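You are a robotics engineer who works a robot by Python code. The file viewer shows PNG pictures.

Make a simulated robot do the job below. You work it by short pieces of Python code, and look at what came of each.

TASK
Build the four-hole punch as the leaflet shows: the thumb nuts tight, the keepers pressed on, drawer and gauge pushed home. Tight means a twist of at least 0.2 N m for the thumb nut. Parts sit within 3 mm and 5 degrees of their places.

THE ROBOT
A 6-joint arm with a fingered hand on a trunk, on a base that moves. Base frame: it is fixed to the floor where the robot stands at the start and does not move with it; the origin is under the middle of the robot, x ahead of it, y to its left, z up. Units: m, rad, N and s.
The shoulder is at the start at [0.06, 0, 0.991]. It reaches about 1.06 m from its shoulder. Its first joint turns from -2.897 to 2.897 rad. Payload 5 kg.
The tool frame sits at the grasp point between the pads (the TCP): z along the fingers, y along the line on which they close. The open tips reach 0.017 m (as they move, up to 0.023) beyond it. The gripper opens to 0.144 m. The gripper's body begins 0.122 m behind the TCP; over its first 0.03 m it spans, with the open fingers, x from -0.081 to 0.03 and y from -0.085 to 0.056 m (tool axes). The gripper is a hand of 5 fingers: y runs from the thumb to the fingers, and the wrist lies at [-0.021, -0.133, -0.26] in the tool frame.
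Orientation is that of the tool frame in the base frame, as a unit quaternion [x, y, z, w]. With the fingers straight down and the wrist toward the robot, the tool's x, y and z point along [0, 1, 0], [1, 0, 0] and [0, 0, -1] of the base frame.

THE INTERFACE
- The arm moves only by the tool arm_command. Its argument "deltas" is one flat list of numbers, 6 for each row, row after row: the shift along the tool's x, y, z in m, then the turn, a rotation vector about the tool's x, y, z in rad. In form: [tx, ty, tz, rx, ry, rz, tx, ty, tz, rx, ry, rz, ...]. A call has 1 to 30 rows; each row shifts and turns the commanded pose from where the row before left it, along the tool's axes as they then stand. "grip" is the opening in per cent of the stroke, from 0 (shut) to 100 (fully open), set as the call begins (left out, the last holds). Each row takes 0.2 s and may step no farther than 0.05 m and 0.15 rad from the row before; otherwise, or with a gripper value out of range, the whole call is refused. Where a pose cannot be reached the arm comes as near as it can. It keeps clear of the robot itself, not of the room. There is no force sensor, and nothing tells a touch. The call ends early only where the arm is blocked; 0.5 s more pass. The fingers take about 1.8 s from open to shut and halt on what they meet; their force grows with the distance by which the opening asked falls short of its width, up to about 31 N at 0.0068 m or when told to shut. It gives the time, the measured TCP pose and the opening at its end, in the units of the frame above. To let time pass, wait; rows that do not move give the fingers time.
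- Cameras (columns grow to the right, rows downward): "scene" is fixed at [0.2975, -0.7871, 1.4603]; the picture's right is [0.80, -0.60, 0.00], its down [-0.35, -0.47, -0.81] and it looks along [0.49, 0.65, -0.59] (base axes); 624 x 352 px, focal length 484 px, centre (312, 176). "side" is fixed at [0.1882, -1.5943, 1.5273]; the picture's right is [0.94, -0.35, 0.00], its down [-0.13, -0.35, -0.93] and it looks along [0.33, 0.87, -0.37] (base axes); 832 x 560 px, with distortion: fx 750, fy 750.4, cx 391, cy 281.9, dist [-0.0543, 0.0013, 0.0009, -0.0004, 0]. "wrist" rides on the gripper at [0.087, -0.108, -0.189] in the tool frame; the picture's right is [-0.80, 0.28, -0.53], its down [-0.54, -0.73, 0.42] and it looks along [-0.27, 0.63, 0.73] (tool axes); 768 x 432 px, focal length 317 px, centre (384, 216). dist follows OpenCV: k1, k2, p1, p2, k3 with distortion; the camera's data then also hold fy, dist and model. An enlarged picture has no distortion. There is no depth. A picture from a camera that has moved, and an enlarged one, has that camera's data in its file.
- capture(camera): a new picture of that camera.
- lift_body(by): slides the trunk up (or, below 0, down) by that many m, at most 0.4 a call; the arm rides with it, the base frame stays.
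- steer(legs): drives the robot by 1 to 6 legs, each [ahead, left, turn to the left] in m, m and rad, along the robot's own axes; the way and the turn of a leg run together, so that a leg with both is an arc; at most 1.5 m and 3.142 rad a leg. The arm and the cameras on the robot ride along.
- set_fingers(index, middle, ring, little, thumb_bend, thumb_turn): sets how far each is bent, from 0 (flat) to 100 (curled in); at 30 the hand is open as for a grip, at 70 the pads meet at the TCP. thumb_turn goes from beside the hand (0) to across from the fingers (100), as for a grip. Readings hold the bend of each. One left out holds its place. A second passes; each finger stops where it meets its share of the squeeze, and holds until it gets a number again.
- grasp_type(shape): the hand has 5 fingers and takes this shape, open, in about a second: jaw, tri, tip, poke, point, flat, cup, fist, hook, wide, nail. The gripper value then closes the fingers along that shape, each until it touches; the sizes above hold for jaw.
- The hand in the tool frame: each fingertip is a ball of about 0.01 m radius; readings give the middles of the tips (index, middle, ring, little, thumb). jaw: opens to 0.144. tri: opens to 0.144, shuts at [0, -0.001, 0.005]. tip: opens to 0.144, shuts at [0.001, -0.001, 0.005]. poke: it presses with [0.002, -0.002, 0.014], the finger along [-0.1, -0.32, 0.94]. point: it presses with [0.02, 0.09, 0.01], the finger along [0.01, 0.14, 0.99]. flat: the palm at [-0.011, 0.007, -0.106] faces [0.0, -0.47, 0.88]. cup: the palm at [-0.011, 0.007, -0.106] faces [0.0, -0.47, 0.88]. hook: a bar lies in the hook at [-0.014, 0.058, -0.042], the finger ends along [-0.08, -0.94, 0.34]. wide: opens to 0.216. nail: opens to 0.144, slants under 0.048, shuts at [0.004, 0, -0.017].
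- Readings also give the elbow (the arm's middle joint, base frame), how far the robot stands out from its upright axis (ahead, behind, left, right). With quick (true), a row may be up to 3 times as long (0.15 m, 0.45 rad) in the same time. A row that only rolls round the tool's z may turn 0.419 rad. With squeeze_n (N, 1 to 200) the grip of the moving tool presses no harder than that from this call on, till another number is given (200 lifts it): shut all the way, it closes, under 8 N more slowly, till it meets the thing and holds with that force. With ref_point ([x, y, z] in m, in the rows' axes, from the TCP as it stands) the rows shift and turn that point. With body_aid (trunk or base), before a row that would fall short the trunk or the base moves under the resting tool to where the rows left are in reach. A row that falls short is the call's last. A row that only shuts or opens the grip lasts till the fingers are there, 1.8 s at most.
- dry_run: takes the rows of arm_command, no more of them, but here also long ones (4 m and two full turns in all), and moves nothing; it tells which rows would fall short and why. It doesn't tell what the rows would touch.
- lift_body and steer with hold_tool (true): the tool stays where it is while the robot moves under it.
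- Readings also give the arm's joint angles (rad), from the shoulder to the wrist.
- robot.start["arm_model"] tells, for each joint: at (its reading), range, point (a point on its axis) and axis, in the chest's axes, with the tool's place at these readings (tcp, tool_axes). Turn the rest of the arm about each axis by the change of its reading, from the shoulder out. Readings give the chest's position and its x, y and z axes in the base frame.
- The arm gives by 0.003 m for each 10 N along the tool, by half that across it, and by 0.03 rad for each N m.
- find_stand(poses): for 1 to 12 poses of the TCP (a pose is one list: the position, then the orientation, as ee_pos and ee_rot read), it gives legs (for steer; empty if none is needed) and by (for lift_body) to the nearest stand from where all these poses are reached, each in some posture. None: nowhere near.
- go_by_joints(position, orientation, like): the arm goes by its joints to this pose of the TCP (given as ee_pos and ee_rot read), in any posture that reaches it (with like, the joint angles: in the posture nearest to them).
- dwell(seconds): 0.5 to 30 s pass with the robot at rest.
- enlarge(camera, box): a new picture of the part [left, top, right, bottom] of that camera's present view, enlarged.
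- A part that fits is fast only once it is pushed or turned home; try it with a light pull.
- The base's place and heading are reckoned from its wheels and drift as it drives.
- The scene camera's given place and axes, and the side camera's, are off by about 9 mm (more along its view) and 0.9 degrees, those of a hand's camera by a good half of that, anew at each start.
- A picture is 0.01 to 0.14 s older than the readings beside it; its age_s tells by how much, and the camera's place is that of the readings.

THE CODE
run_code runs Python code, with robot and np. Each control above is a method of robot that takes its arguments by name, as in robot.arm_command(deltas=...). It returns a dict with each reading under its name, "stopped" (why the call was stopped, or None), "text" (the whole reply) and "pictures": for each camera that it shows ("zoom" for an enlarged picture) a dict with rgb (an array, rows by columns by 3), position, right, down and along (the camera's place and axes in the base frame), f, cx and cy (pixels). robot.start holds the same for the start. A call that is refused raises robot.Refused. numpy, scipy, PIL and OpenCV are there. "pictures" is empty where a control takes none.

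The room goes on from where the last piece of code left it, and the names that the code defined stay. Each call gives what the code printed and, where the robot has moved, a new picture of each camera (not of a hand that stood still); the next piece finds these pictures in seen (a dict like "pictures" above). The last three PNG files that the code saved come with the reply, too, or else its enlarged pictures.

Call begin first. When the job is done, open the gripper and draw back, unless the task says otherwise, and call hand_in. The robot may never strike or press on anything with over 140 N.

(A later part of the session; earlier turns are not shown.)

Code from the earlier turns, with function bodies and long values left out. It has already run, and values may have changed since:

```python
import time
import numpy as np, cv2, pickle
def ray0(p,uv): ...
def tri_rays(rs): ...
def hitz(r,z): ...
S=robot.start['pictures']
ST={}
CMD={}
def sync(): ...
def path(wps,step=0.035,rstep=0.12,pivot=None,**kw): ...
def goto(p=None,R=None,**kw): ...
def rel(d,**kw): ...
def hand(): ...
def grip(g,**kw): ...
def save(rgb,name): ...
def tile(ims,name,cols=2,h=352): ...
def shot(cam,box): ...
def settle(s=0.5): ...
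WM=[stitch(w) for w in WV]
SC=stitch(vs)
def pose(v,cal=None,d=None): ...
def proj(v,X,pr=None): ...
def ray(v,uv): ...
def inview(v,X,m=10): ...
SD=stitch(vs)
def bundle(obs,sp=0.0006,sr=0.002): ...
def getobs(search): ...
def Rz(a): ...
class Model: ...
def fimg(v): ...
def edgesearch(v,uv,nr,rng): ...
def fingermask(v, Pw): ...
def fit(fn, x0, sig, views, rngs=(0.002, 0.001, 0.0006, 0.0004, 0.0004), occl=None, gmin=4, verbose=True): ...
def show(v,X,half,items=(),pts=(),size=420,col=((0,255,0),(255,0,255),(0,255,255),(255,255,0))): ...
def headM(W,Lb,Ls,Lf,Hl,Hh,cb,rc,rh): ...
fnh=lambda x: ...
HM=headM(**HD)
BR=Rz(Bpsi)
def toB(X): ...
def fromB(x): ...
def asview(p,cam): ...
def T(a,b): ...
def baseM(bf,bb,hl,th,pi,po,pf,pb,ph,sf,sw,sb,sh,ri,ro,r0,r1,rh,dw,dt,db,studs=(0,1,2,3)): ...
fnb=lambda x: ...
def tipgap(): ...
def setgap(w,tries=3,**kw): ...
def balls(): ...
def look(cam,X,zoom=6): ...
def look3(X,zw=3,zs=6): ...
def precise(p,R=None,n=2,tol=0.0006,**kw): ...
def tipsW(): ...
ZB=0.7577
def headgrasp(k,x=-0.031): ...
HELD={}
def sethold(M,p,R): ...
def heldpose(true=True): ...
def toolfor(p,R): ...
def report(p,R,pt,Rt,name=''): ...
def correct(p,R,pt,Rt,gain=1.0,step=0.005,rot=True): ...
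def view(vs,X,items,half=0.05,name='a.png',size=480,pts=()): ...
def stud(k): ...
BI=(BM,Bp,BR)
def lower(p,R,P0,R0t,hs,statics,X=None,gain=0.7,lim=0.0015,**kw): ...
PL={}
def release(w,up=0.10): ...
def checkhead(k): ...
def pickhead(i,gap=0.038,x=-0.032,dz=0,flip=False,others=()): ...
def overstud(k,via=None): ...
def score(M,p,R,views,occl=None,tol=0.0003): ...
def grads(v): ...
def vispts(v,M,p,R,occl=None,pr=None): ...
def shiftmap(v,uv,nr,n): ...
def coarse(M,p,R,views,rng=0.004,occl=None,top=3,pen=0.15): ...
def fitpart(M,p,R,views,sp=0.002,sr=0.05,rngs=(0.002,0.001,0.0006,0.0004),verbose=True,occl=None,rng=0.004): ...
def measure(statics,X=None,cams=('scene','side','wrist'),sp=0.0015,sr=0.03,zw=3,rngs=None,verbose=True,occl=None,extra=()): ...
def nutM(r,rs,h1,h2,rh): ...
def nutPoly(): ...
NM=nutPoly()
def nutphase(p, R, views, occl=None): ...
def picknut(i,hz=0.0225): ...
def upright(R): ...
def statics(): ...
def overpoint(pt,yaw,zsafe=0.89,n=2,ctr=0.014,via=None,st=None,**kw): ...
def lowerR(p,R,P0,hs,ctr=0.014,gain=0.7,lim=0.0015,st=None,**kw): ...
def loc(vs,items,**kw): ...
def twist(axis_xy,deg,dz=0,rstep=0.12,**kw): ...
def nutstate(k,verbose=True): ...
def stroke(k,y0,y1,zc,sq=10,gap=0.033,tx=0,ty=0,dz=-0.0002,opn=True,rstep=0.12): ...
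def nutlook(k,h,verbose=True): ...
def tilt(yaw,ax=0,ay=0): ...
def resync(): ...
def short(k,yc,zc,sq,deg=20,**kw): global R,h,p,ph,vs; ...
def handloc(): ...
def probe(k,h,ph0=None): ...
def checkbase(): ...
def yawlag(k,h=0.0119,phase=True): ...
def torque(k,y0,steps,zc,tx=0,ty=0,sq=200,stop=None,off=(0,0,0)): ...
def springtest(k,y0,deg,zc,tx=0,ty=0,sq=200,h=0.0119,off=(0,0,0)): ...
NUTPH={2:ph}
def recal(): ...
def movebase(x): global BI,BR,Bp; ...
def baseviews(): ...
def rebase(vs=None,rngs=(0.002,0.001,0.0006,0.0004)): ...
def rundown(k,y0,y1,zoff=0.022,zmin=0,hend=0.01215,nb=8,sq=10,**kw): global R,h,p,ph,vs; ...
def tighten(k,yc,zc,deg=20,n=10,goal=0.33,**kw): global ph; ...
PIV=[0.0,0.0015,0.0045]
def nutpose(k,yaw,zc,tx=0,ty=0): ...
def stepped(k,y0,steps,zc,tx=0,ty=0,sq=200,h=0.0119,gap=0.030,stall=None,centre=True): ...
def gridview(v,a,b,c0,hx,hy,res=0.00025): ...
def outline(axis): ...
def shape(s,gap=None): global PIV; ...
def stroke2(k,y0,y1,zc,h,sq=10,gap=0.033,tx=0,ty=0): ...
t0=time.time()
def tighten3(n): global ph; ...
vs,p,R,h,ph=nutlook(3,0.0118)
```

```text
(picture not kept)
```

```python
tot,T_,ph=stepped(3,50,[8,14,20,27,34],0.0368,tx=8,ty=-5,h=0.0118)
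if T_<0.4:
    y0=(ph+27-22)%30+22; y0=y0 if y0>30 else 50; m=min(y0-14,32); print(y0)
    tot,T_,ph=stepped(3,y0,[round(m*0.35),round(m*0.6),round(m*0.8),round(m)],0.0367,tx=8,ty=-4,h=0.0118)
vs,p,R,h,ph=nutlook(3,0.0118); resync()
save(np.zeros((8,8,3)),'a.png')
```

```text
closed: nut -0.6 lag -0.33
 hand 8 nut -0.1 lag 0.37 tool-lag [-0.3 -0.2  1.5] x: 13.7 -13.0 -3.6
 hand 14 nut 0.3 lag 0.83 tool-lag [-0.2 -0.5  1.3] x: 12.5 -13.0 -5.9
 hand 20 nut -0.3 lag 1.29 tool-lag [-1.1  0.5  2.3] x: 12.4 -12.4 -6.3
 hand 27 nut -3.1 lag -0.33 tool-lag [-5.5  0.4  1.7] x: 12.6 -13.3 -6.5
released: nut -1.1 phase 0.9 lag -0.41 => 0.05 Nm tool-lag [-0.6  0.2  0.6]
50
closed: nut -0.5 lag 0.00
 hand 11 nut -0.2 lag 0.39 tool-lag [ 0.1 -0.1  1.3] x: 13.5 -12.4 -4.9
 hand 19 nut -0.5 lag 1.36 tool-lag [ 0.1 -0.3  1.8] x: 13.3 -14.2 -7.8
 hand 26 nut 0.4 lag 1.71 tool-lag [0.2 0.9 2.5] x: 12.6 -14.2 -9.9
 hand 32 nut -2.8 lag 0.72 tool-lag [-5.9  1.5  0.2] x: 14.3 -12.9 -3.6
released: nut -0.9 phase 1.1 lag -0.08 => 0.46 Nm tool-lag [-0.7  1.1  0.8]
nut [-0.07 -0.08 11.84] phase 0.9 (0.071) fit 1.7 yaw 17.61 cmd 17.61 in tool [0.8 0.8 6.5] lag [-0. -0.  0.] 274/324
at 1847 s; pictures: scene, wrist, side, a.png
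```

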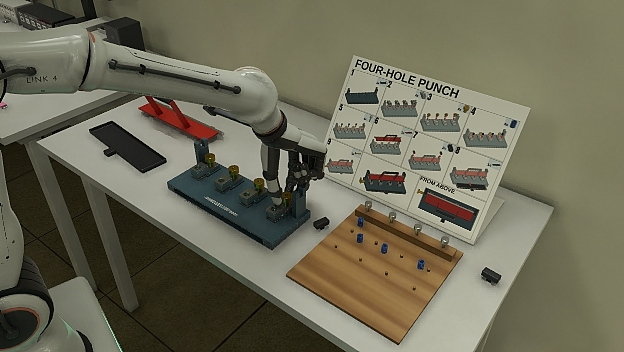

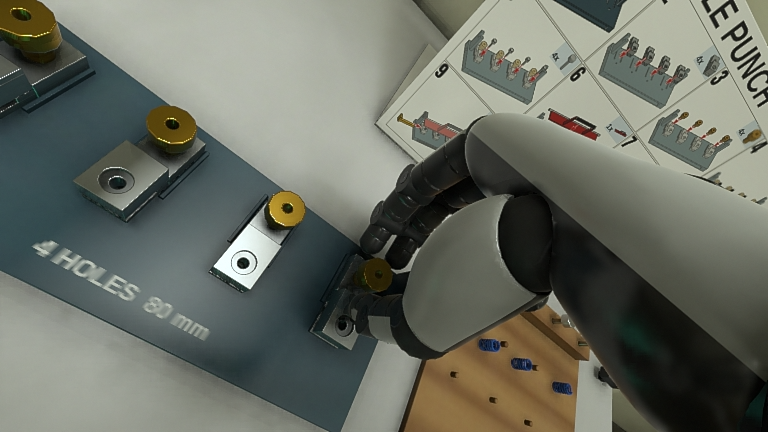

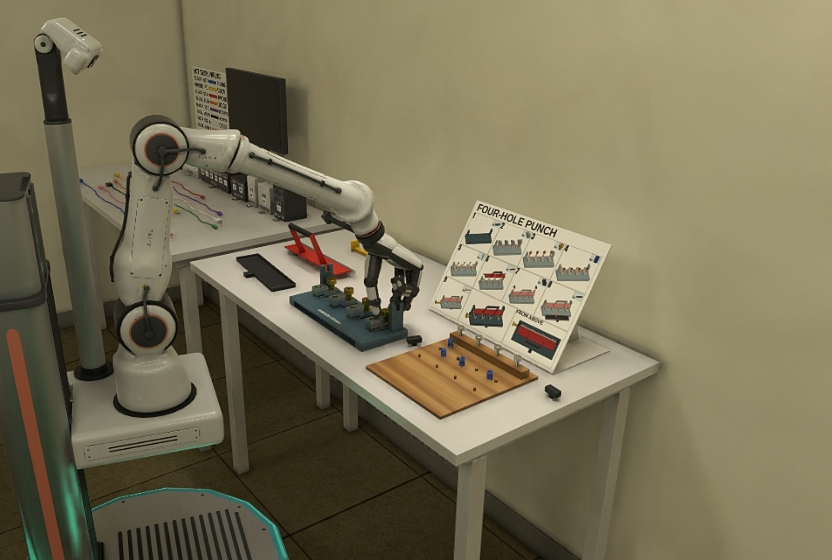

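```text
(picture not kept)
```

```python
tot,T_,ph=stepped(3,31,[8,13,17,21],0.0368,tx=8,ty=-6,h=0.0118)
if tot>4:
    y0=(ph+28-18)%30+18; y0=y0 if y0>26 else 45; y0=min(y0,45); m=min(y0-10,30); print(y0)
    tot,T_,ph=stepped(3,y0,[round(m*0.35),round(m*0.6),round(m*0.8),round(m)],0.0368,tx=8,ty=-4,h=0.0118)
vs,p,R,h,ph=nutlook(3,0.0118); resync()
save(np.zeros((8,8,3)),'a.png')
```

```text
closed: nut 1.2 lag 0.36
 hand 8 nut 2.2 lag 0.34 tool-lag [ 0.9 -0.   0.3] x: 13.2 -12.4 -3.2
 hand 13 nut 4.6 lag 0.65 tool-lag [ 1.  -0.1  0.5] x: 13.2 -14.2 -3.2
 hand 17 nut 7.6 lag 0.69 tool-lag [ 1.  -0.   0.5] x: 11.9 -14.0 -3.2
 hand 21 nut 12.5 lag 0.57 tool-lag [0.7 0.1 0.3] x: 11.9 -14.0 -1.8
released: nut 12.7 phase 19.1 lag -0.11 => 0.40 Nm tool-lag [-0.9  0.   0.4]
45
closed: nut -0.1 lag -0.38
 hand 10 nut 0.6 lag -0.27 tool-lag [ 0.8 -0.3 -0.2] x: 11.8 -14.2 -2.0
 hand 18 nut 1.4 lag -0.03 tool-lag [1.  0.1 0.8] x: 12.2 -13.7 -4.0
 hand 24 nut 2.6 lag -0.09 tool-lag [ 0.6 -0.2  0.9] x: 13.0 -14.6 -2.6
 hand 30 nut 4.7 lag 0.13 tool-lag [1.1 0.2 0.9] x: 13.2 -14.6 -2.6
released: nut 3.4 phase 17.7 lag -0.45 => 0.34 Nm tool-lag [-0.8  0.5  0.6]
nut [-0.14 -0.14 11.83] phase 17.8 (0.062) fit 17.2 yaw 14.32 cmd 14.31 in tool [0.8 1.3 6.9] lag [-0.   0.1  0. ] 290/338
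at 1875 s; pictures: scene, wrist, side, a.png
```

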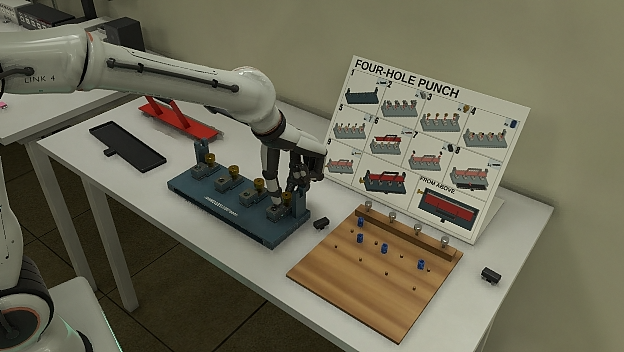

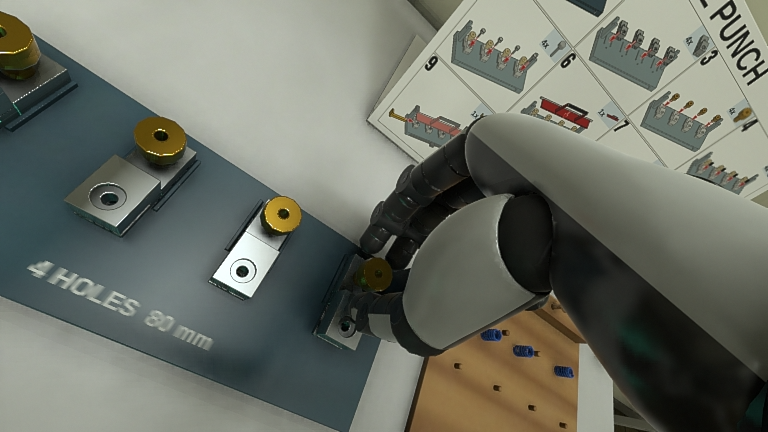

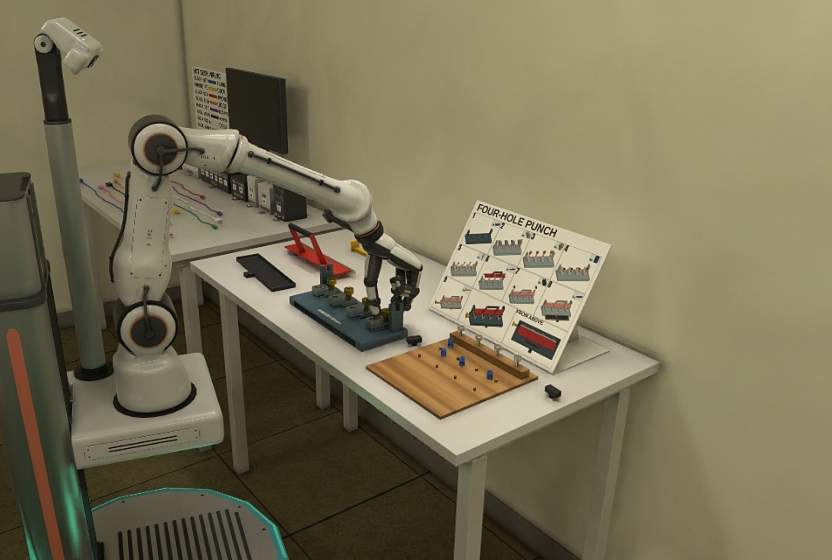

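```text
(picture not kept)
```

```python
PL['nut3']=(NM,stud(3)+[0,0,0.0118],R); NUTPH[3]=ph
rel([0,0,0.03],step=0.008); rel([0,0,0.03]); sv=PL.pop('nut1')
goto(*nutpose(1,-28,0.097,8)); goto(*nutpose(1,-28,0.055,8),step=0.012); vs,p,R,h,ph=nutlook(1,0.0118); resync()
goto(*nutpose(1,-28,0.0368,8),step=0.006)
tot,T_,ph=stepped(1,-28,[10,16,22,28],0.0365,tx=8,h=0.0118,stall=24)
vs,p,R,h,ph=nutlook(1,0.0118); resync(); PL['nut1']=(NM,stud(1)+[0,0,0.0118],R); NUTPH[1]=ph
save(np.zeros((8,8,3)),'a.png')
```

```text
nut [-0.01 -0.01 11.66] phase 3.0 (0.092) fit 3.0 yaw -28.06 cmd -28.00 in tool [-0.1  5.  24.9] lag [-0.6  0.6 -0.7] 342/399
closed: nut 0.2 lag 0.16
 hand 10 nut 1.5 lag 0.76 tool-lag [ 1.1 -0.4  0.7] x: 13.0 -12.4 -3.2
 hand 16 nut 8.2 lag 0.75 tool-lag [ 1.  -0.6  0.7] x: 13.0 -14.0 -2.3
 hand 22 nut 15.3 lag 0.47 tool-lag [ 0.5 -0.6  0.7] x: 13.0 -13.5 -1.7
 hand 28 nut 20.4 lag 0.94 tool-lag [ 0.7 -0.6  0.6] x: 13.0 -13.7 -2.6
released: nut 20.0 phase 13.2 lag 0.13 => 0.47 Nm tool-lag [-0.8  0.1  0.2]
nut [-0.02 -0.15 11.68] phase 13.1 (0.079) fit 13.6 yaw -55.82 cmd -55.79 in tool [0.7 1.9 7.1] lag [-0.1 -0.  -0. ] 250/343
at 1894 s; pictures: scene, wrist, side, a.png
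```

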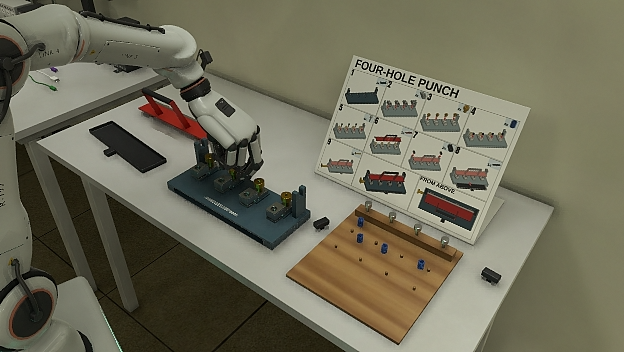

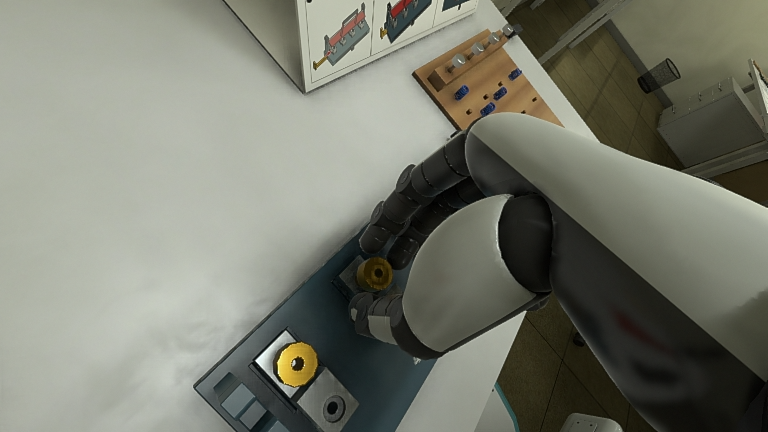

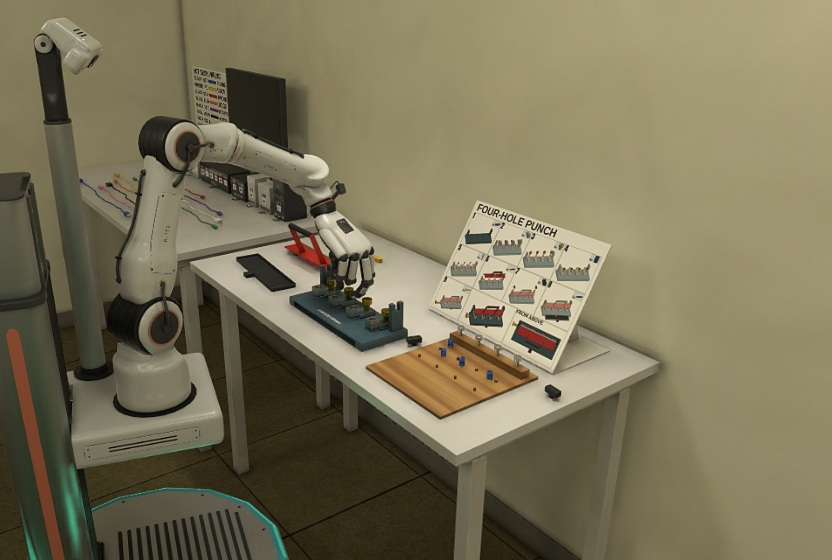

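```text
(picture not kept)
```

```python
rel([0,0,0.03],step=0.008); rel([0,0,0.06]); goto((0.70,-0.02,0.93),-30); shape('tip',0.026); settle(); sync()
def frompix(v,uv,z): return hitz(ray(v,uv),z)
SP=[]
for px,py in [(186,38),(329,173),(535,96),(828,2)]:
    X=np.array([0.75-(py-400)*0.00025,-0.33-(px-560)*0.00025,0.79]); u=proj(SC,X,(SC['p0'],SC['R0']))[0]; SP.append(frompix(SC,u,ZB+0.020))
def springM(r,H,ri): return Model().cyl((0,0,0.0005),(0,0,H),r).circle((0,0,H),ri)
ims=[]
for i,P in enumerate(SP):
    fn=lambda x:(springM(*x[2:]),np.r_[x[:2],ZB],np.eye(3))
    vv=[SC,SD,WM[2],WM[8],WM[11],WM[3]]
    t=coarse(springM(0.0062,0.02,0.004),np.r_[P[:2],ZB],np.eye(3),vv,rng=np.array([0.005,0.005,0]))[0]
    x=fit(fn,np.r_[P[:2]+t[:2],0.0062,0.020,0.004],[.001,.001,.0005,.002,.0005],vv,rngs=(0.0015,0.001,0.0006),verbose=False); print(x*1000); SP[i]=np.r_[x[:2],ZB]
    ims+=[show(v,SP[i]+[0,0,0.01],0.018,[fn(x)],size=300) for v in (SD,WM[2])]
def punchM(r,hh,rs,Ls): return Model().cyl((0,0,-hh),(0,0,0),r).cyl((0,0,-hh-Ls),(0,0,-hh),rs,caps=(0,0))
PP=[]
for a,b in [((369,204),(461,328)),((392,214),(479,337)),((418,225),(497,347)),((445,238),(518,357))]:
    P=tri_rays([ray0(dict(S['scene']),a),ray0(S['side'],b)])[0]
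    u=proj(SC,P,(SC['p0'],SC['R0']))[0]; P=frompix(SC,u,0.7945)
    vv=[SC,SD,WM[2],WM[8],WM[11],WM[1],WM[9]]
    t=coarse(punchM(0.007,0.009,0.003,0.01),P,np.eye(3),vv,rng=0.007)[0]
    fn=lambda x:(punchM(*x[3:],0.01),x[:3],np.eye(3))
    x=fit(fn,np.r_[P+t,0.007,0.009,0.003],[.001]*3+[.001,.002,.0005],vv,rngs=(0.0015,0.001,0.0006),verbose=False); print(x*1000); PP.append(x[:3])
    if len(PP) in(1,4): ims+=[show(v,x[:3]-[0,0,0.015],0.028,[fn(x)],size=300) for v in (SD,WM[8])]
tile(ims,'a.png',4,300)
```

```text
[ 855.6277 -227.2864    6.1081   18.6732    4.5886]
[ 821.6657 -263.9576    6.0815   18.732     4.5368]
[ 841.4181 -316.2394    6.0765   18.5233    4.5137]
[ 869.1826 -390.6927    6.0155   18.9433    4.3483]
[ 886.5378 -215.2115  798.6334    7.8252    8.5574    2.9157]
[ 902.6818 -273.0449  798.7325    7.8339    8.5974    2.9334]
[ 918.8289 -330.854   798.7724    7.8324    8.5444    2.924 ]
[ 934.9776 -388.6398  798.8076    7.8313    8.4857    2.9377]
at 1902 s; pictures: scene, wrist, side, a.png
```

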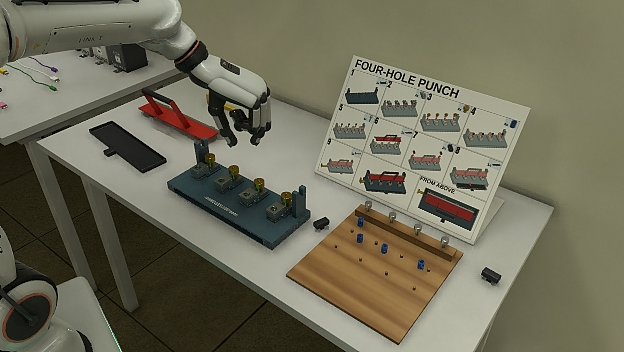

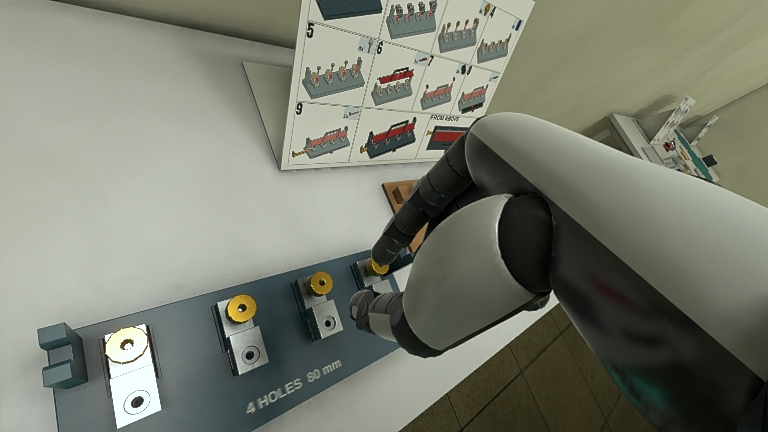

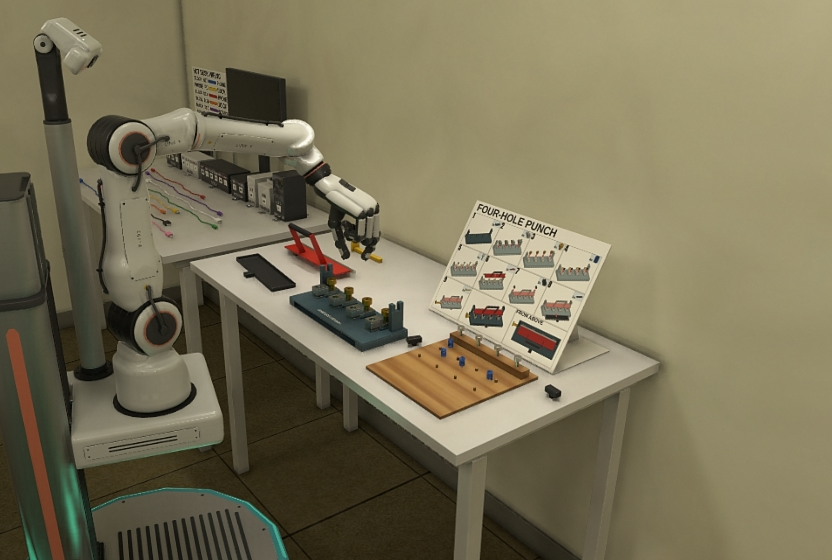

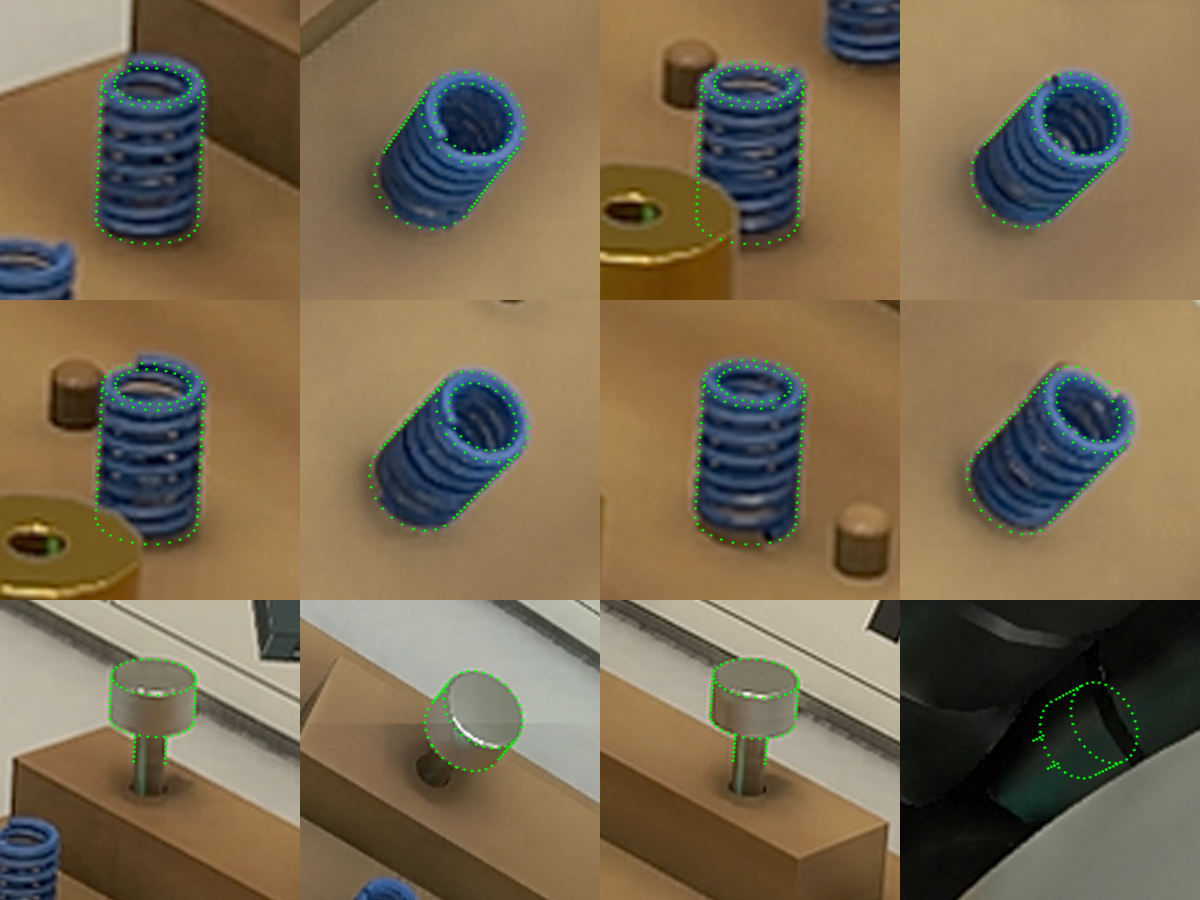

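```python
def wristall():
    settle(); ex=[shot('wrist',[x,y,x+256,y+144]) for y in (144,288) for x in (0,200)]
    for v in ex: v['balls']=balls()
    return ex
sets=[]
for P,y in [((0.68,-0.02,0.895),-10),((0.70,-0.12,0.895),10)]:
    goto(P,y); ex=wristall(); loc(ex,[BI],occl=list(PL.values())); sets+=ex
goto((0.78,-0.30,0.93),-20); settle(); vb_=baseviews()
def seatM(d,r): return Model().circle((-0.041,0,0.0269-d),r)
SEAT={}; ims=[]
for k in range(4):
    oc=[BI]+[v for n,v in PL.items() if n!='head%d'%k]
    p_,R_=fitpart(HM,stud(k),BR,vb_+sets,sp=[0.0007,0.0007,0.0003],sr=[0.003,0.003,0.01],rng=0.001,occl=oc,verbose=False); report(p_,R_,stud(k),BR,'head%d'%k); PL['head%d'%k]=(HM,p_,R_)
    SEAT[k]=p_+R_@[-0.041,0,0.0269]
    x=fit(lambda x:(seatM(*x),p_,R_),[0.004,0.0036],[0.002,0.0005],sets,rngs=(0.001,0.0006,0.0004),verbose=False); print(x*1000,toB(SEAT[k])*1000)
    v=max([v for v in sets if inview(v,SEAT[k],30)],key=lambda v:-np.linalg.norm(pose(v)[0]-SEAT[k]))
    ims.append(show(v,SEAT[k],0.016,[(HM,p_,R_),(seatM(*x),p_,R_)],size=350))
tile(ims,'a.png',4,350)
```

```text
loc d [ 0.12 -0.08  0.38] [ 0.02  0.04 -0.11] 567/677
 loc d [-0.36 -0.14 -0.39] [-0.02  0.12 -0.01] 600/752
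head0 off (back,left,up) mm [ 0.7   0.45 -0.36] deg [0.17 0.14 0.  ]
[3.751  3.6133] [  0.765  120.3701  26.6447]
head1 off (back,left,up) mm [ 0.72  0.19 -0.46] deg [ 0.54  0.15 -0.48]
[4.1755 3.6856] [ 0.7949 40.2772 26.5559]
head2 off (back,left,up) mm [ 0.35 -0.22 -0.41] deg [ 0.32  0.04 -1.3 ]
[3.7987 3.6274] [  0.374  -39.4423  26.5235]
head3 off (back,left,up) mm [ 0.6  -0.16 -0.37] deg [ 0.33  0.16 -1.3 ]
[3.6582 3.4435] [   0.6793 -119.3887   26.6426]
at 1907 s; pictures: scene, wrist, side, a.png
```

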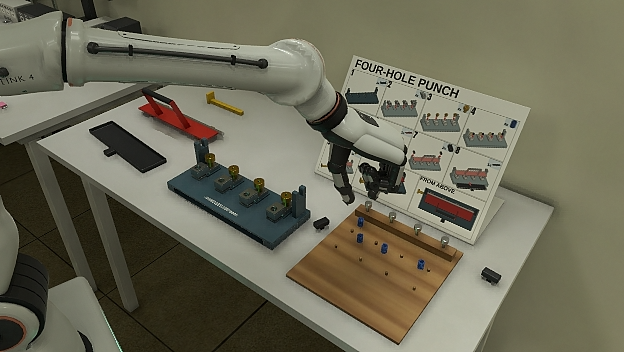

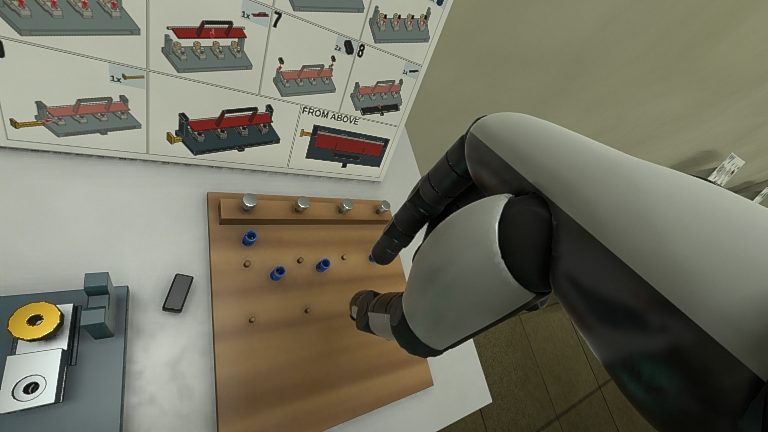

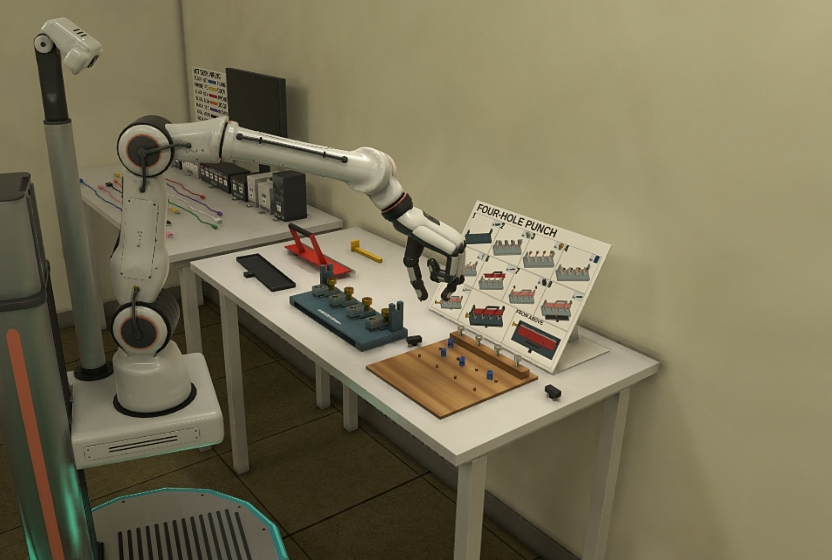

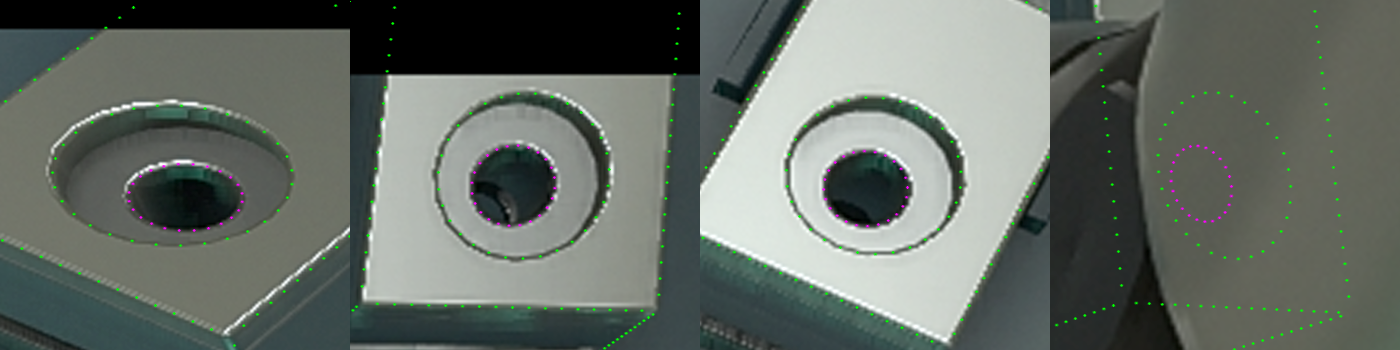

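```python
c0=np.r_[np.mean(PP,0)[:2],ZB]; d=PP[0]-PP[3]; KR=Rz(np.arctan2(-d[0],d[1]))
def boardM(b0,b1,hl,rw,rl,rh): return Model().box((b0,-hl,-0.007),(b1,hl,0)).box((-rw,-rl,0),(rw,rl,rh),skip=('z',))
def pk(a,b): 
    X=tri_rays([ray(va2,a),ray(vb2,b)])[0]; return (X-c0)@KR*1000
u=lambda v,uv:((hitz(ray(v,uv),ZB)-c0)@KR*1000).round(1)
print(u(SC,(np.array([463,252])-[78,44])*4),u(SC,(np.array([286.5,274])-[78,44])*4),u(SC,(np.array([398,343])-[78,44])*4))
x=fit(lambda x:(boardM(*x),c0,KR),[-0.235,0.022,0.125,0.012,0.11,0.016],[0.005]*6,[SC,SD,WM[2],WM[8],WM[11],WM[1],WM[9]],rngs=(0.006,0.004,0.002,0.001,0.0006)); print(x*1000)
KI=(boardM(*x),c0,KR)
SM=springM(0.0061,0.0188,0.0045); PM0=punchM(0.00783,0.0086,0.00293,0.014)
BOARD={'board':KI}
for i in range(4): BOARD['s%d'%i]=(SM,SP[i],np.eye(3)); BOARD['p%d'%i]=(PM0,PP[i],np.eye(3))
tile([show(v,c0+KR@[-0.1,0,0],0.17,list(BOARD.values())[:1],size=600) for v in (SC,WM[11])],'a.png',2,600)
```

```text
[  31.2 -122.7    0. ] [-239.1  123.3    0. ] [-240.7 -123.6    0. ]
 fit [('scene', '277/355', 0.07), ('side', '198/354', 0.14), ('wrist', '197/347', 0.08), ('wrist', '155/354', 0.13), ('wrist', '172/310', 0.14), ('wrist', '135/310', 0.11), ('wrist', '185/300', 0.09)]
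[-240.1418   16.5833  124.9807   11.9983  114.9825   17.9259]
at 1907 s; pictures: a.png
```

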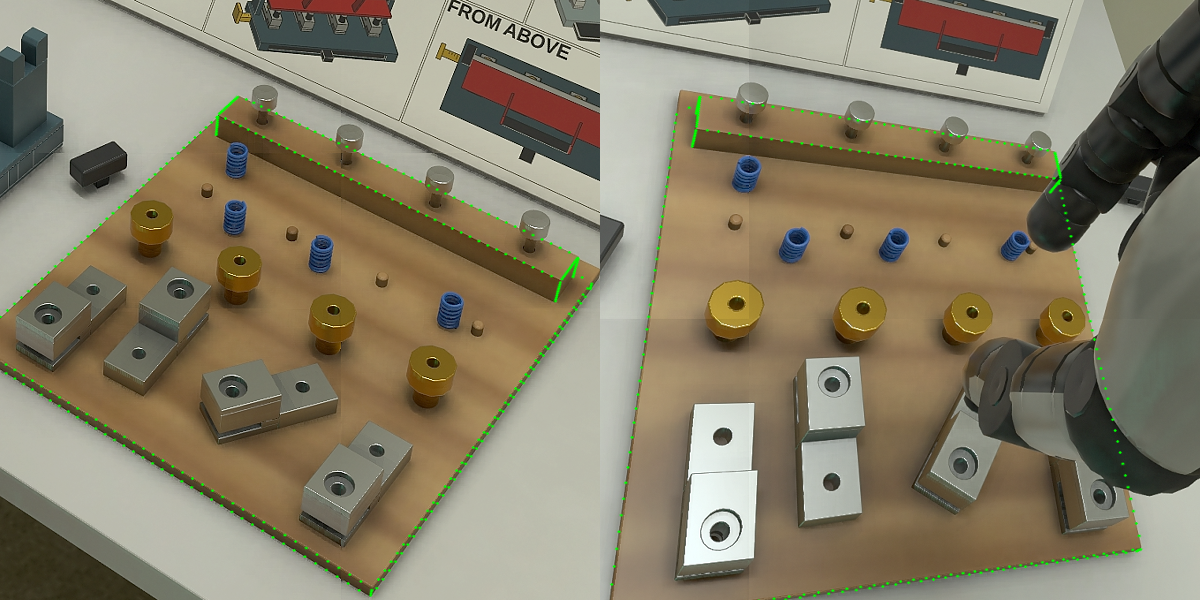

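```python
KI=(boardM(-0.2401,0.030,0.125,0.012,0.115,0.018),c0,KR); BOARD['board']=KI
pegs=[c0+KR@[b,l,0] for b in(-0.06,-0.12) for l in(-0.09,-0.03,0.03,0.09)]
for i,P in enumerate(SP):
    print(i,((P-c0)@KR*1000).round(1),[(round(np.linalg.norm(q-P)*1000),round(np.degrees(np.arctan2(*(q-P)[1::-1])))) for q in pegs+SP if 0<np.linalg.norm(q-P)<0.055])
lib = r'''
def wloc(X,items,verbose=False,occl=None,**kw):
    settle(); vs=[look('wrist',X,3),shot('wrist',[128,144,384,288]),shot('wrist',[200,20,456,164])]
    for v in vs: v['balls']=balls()
    loc(vs,items,verbose=verbose,occl=occl,**kw); return vs
def pinch(item,name,hc,yaw,gap,sq,items,pre=0.02,ty=0,lift=((0.012,0.003),(0.025,0.008)),ctr=(0,0,0.01),zsafe=0.89,piv=(0.0008,-0.001,0.005)):
    M,P,RP=item; Rt=tilt(yaw,0,ty); G=P+[0,0,hc]-Rt@np.array(piv)
    path([(np.r_[CMD['p'][:2],max(zsafe,CMD['p'][2])],None),(np.r_[G[:2],zsafe],Rt)]); setgap(gap)
    goto(G+[0,0,pre+0.012]); goto(G+[0,0,pre],step=0.005)
    wloc(G,items); d=G-ST['tp']; print('corr',(d*1000).round(1)); d[:2]*=0.7; rel(d+[0,0,0.001],step=0.005)
    for k in range(3):
        vs=wloc(G,items); d=G-ST['tp']; print('at',(-d*1000).round(1))
        if np.abs(d).max()<0.0008 or k==2: break
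        rel(d*0.75)
    grip(0,squeeze_n=sq); settle(); hand(); sethold(*item)
    for dz,st in lift: rel([0,0,dz],step=st)
    settle(); X=heldpose(False)[0]+np.array(ctr)
    vs,p,R=measure([i for i in items if i is not item],X=X,verbose=False,sr=0.06); print('held',(HELD['p']*1000).round(1),R[:,2],ST['score']); hand()
    return vs,p,R
'''
open('lib16.py','w').write(lib); exec(lib)
vs,p,R=pinch(BOARD['s1'],'s1',0.0158,-74,0.024,6,list(BOARD.values())); del BOARD['s1']
view(vs,p+[0,0,0.012],[(SM,p,R)],half=0.03,size=420)
```

```text
0 [-33.   86.7   0. ] [(27, -171), (50, -133)]
1 [-75.6  60.5   0. ] [(34, -47), (33, 78), (54, -130), (53, 162), (50, 47)]
2 [-70.6   4.9   0. ] [(36, -57), (27, 83)]
3 [-63.9 -74.3   0. ] [(16, -60), (44, 101)]
corr [  0.7  -0.9 -18.5]
at [0.  0.4 0.4]
w 0.0117 bend [67.0, 97.0, 99.0, 100.0, 67.0, 100.0] idx [0.0007, 0.0142, 0.0054] mid [-0.0118, -0.0049, -0.0761] th [-0.0004, -0.0151, 0.0035]
held [ 1.1 -0.6 19.4] [0.0262 0.004  0.9996] (np.int64(97), np.int64(167))
w 0.0117 bend [67.0, 100.0, 100.0, 100.0, 67.0, 100.0] idx [0.0007, 0.0142, 0.0054] mid [-0.0121, -0.0028, -0.0833] th [0.0007, -0.0136, 0.0027]
at 1919 s; pictures: scene, wrist, side, a.png
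```

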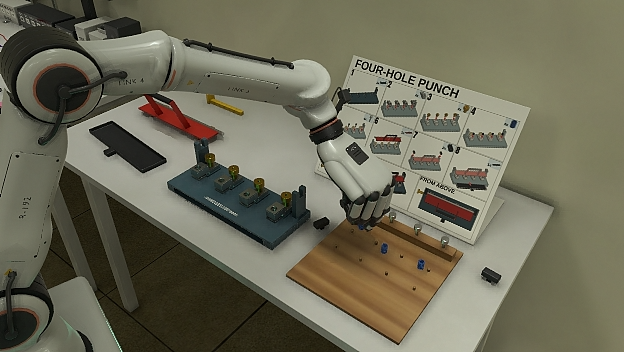

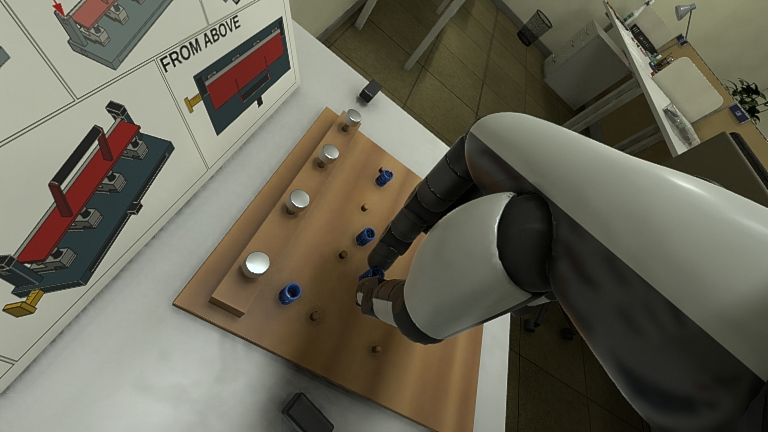

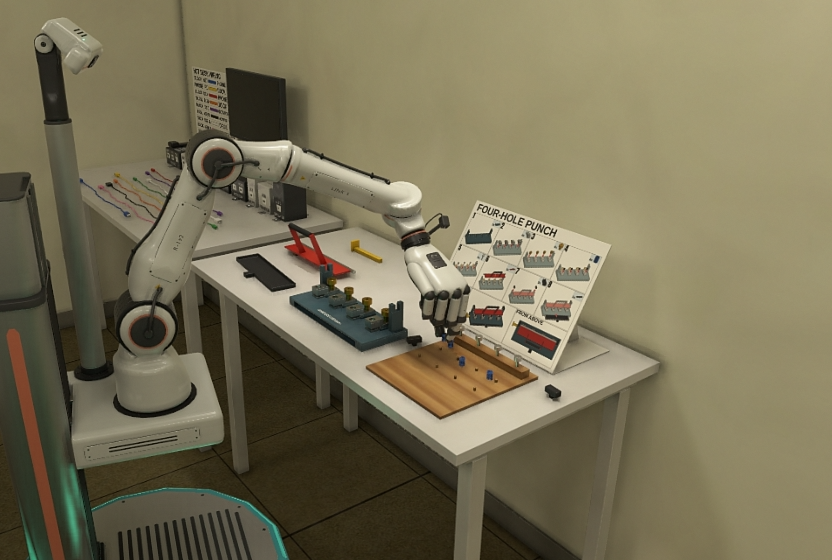

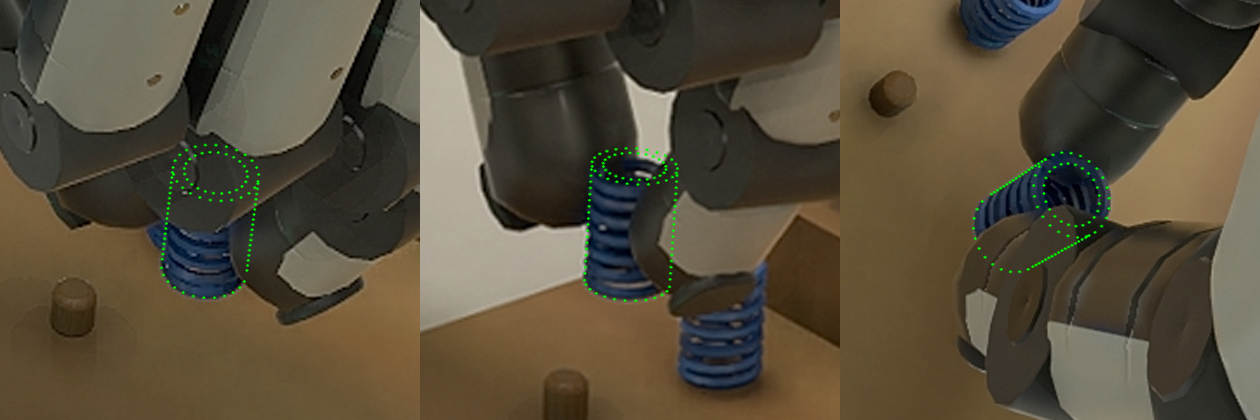

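```python
vs,p,R=overpoint(SEAT[0]+[0,0,0.003],-58,n=3,zsafe=0.89,ctr=0.006)
view(vs,p+[0,0,0.006],[(SM,p,R),PL['head0']],half=0.03,size=450)
```

```text
loc d [-1.28  0.02  0.39] [-0.09  0.04 -0.12] 1066/1381
 fit 113/164
 off (back,left,up) mm [-0.56  0.66  5.13] deg [ 1.18  1.15 -0.  ]
 loc d [ 0.83  0.2  -1.02] [-0.04  0.05 -0.05] 1004/1324
 fit 114/170
 off (back,left,up) mm [0.54 0.66 2.87] deg [ 0.17 -0.36  0.  ]
 loc d [ 0.28 -0.26  0.62] [-0.05  0.09 -0.1 ] 969/1276
 fit 114/164
 off (back,left,up) mm [ 0.13  0.29 -1.2 ] deg [ 1.14 -0.07 -0.  ]
at 1927 s; pictures: scene, wrist, side, a.png
```

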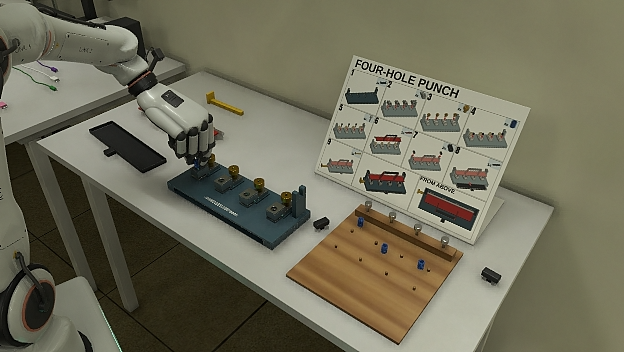

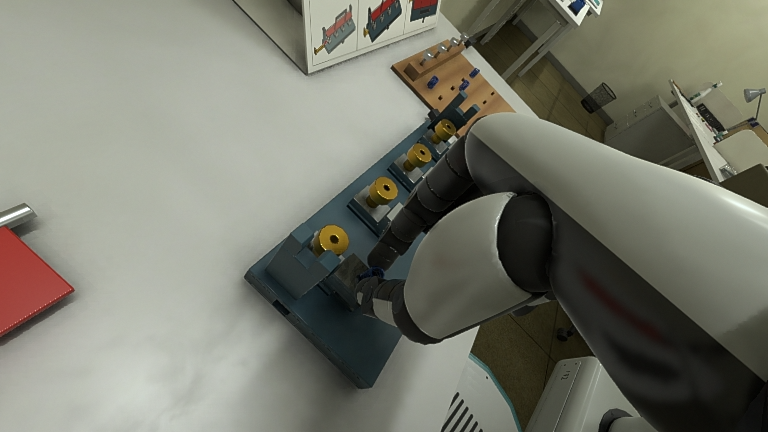

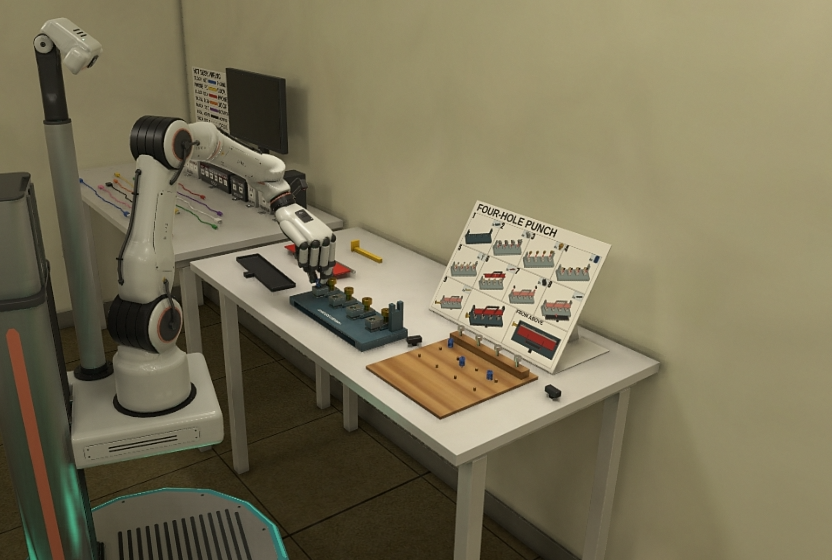

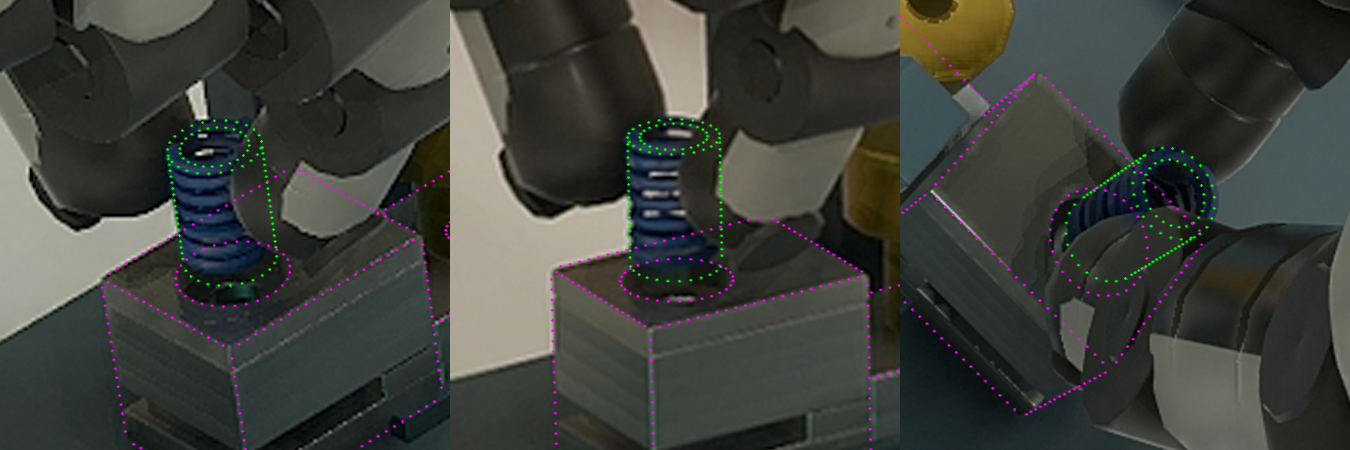

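```python
print((ST['tp']-SEAT[0])*1000,HELD['p']*1000)
def seatspring(k,hz=0.0200):
    global vs,p,R
    d=np.r_[(SEAT[k]-p)[:2]*0.6,SEAT[k][2]-0.0030+hz-ST['tp'][2]]; rel(d,step=0.002)
    vs,p,R=measure(statics(),X=SEAT[k]+[0,0,0.005],verbose=False); report(p,R,SEAT[k],upright(R)); print('tcp above',(ST['tp']-SEAT[k])[2]*1000); hand()
def checkspring(k):
    P=SEAT[k]-[0,0,0.0033]; vs=look3(P+[0,0,0.01],zw=4); ex=wloc(P,statics()); vs[2]['d']=ex[0]['d']
    p,R=fitpart(SM,P,np.eye(3),vs,sp=0.001,sr=[0.04,0.04,0],rng=0.002,occl=statics(),verbose=False); report(p,R,SEAT[k],upright(R),'spring%d'%k); PL['spring%d'%k]=(SM,p,R); return vs,p,R
seatspring(0)
view(vs,SEAT[0]+[0,0,0.005],[(SM,p,R),PL['head0']],half=0.025,size=400)
```

```text
[-1.2213 -0.2761 23.0406] [ 0.7197 -0.1486 21.2738]
 off (back,left,up) mm [-0.56 -0.02 -4.05] deg [ 2.72 -0.42 -0.  ]
tcp above 17.19841143040657
w 0.0117 bend [67.0, 100.0, 100.0, 100.0, 67.0, 100.0] idx [0.0007, 0.0142, 0.0054] mid [-0.0121, -0.0028, -0.0833] th [0.0007, -0.0136, 0.0027]
at 1928 s; pictures: scene, wrist, side, a.png
```

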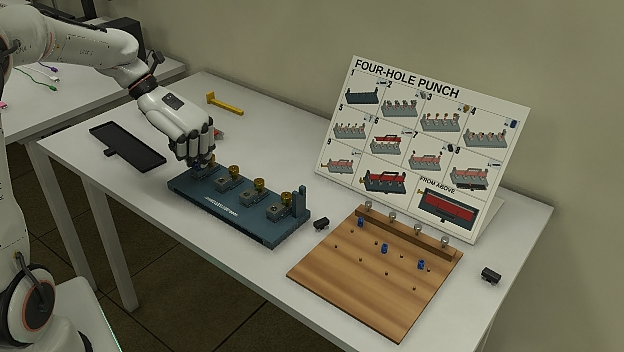

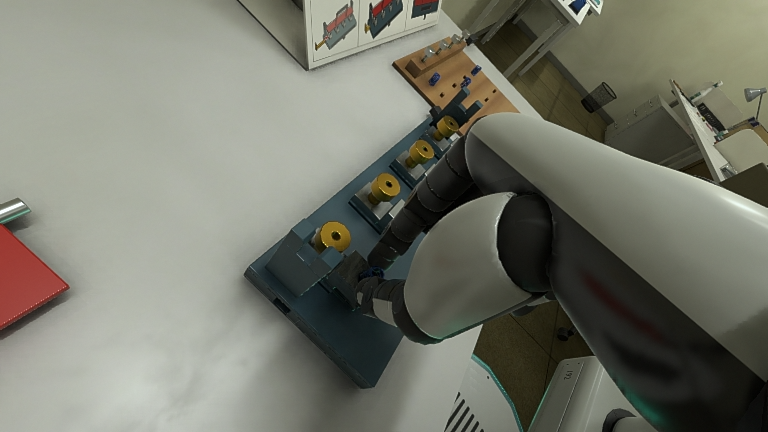

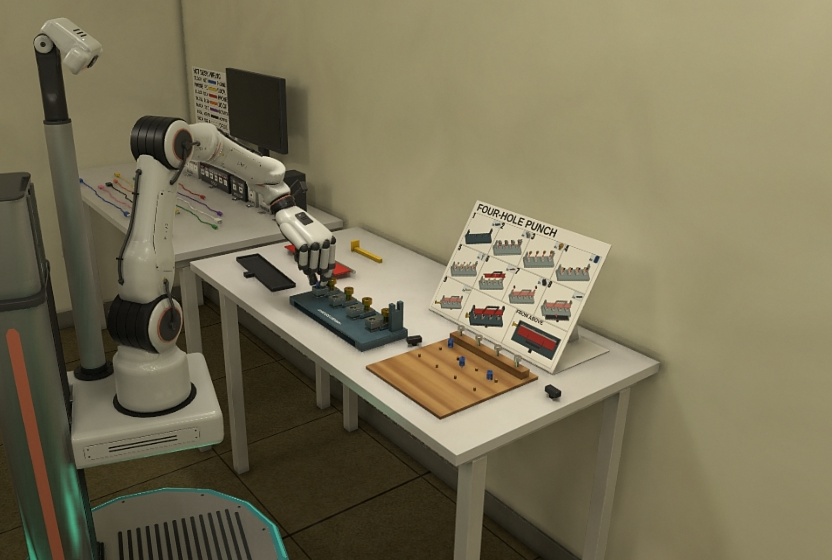

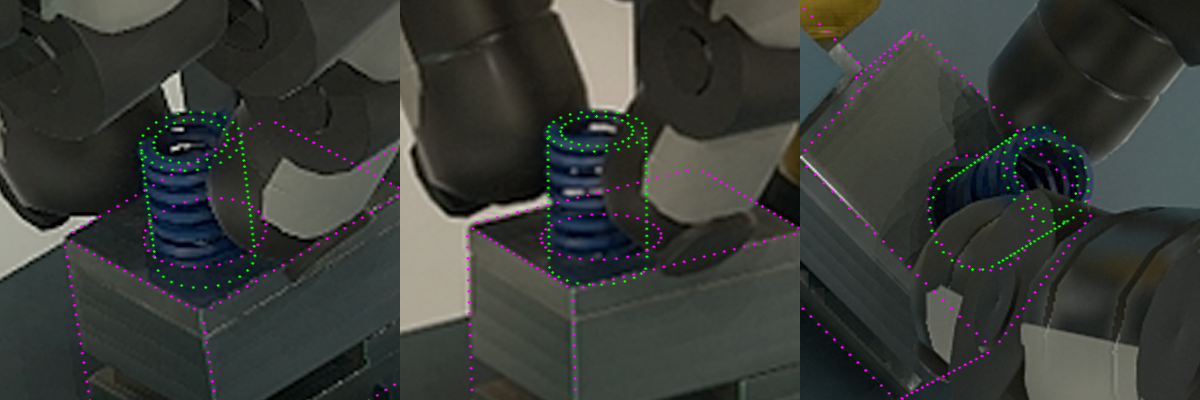

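```python
grip(0.022/0.144*100); settle(); rel([0,0,0.028],step=0.006); vs0,p,R=checkspring(0)
ims=[show(v,SEAT[0]+[0,0,0.006],0.022,[(SM,p,R)],size=330) for v in vs0]
vs,p,R=pinch(BOARD['s2'],'s2',0.0158,-15,0.024,6,list(BOARD.values())); del BOARD['s2']
ims+=[show(v,p+[0,0,0.01],0.022,[(SM,p,R)],size=330) for v in vs]
tile(ims,'a.png',3,330)
```

```text
spring0 off (back,left,up) mm [ 0.2   0.58 -5.22] deg [-0.3   0.74  0.  ]
corr [  0.7  -1.6 -17.2]
at [-0.1  0.2  1.1]
at [-0.4  0.5  0.1]
w 0.0055 bend [66.0, 97.0, 99.0, 100.0, 69.0, 100.0] idx [0.0014, 0.0149, 0.0061] mid [-0.0116, -0.0041, -0.0776] th [-0.0002, -0.013, 0.0048]
held [-0.1  0.7 20.1] [-0.0132  0.0392  0.9991] (np.int64(114), np.int64(186))
w 0.0055 bend [66.0, 100.0, 100.0, 100.0, 69.0, 100.0] idx [0.0014, 0.0149, 0.0061] mid [-0.0126, -0.0025, -0.0832] th [-0.0002, -0.013, 0.0048]
at 1947 s; pictures: scene, wrist, side, a.png
```

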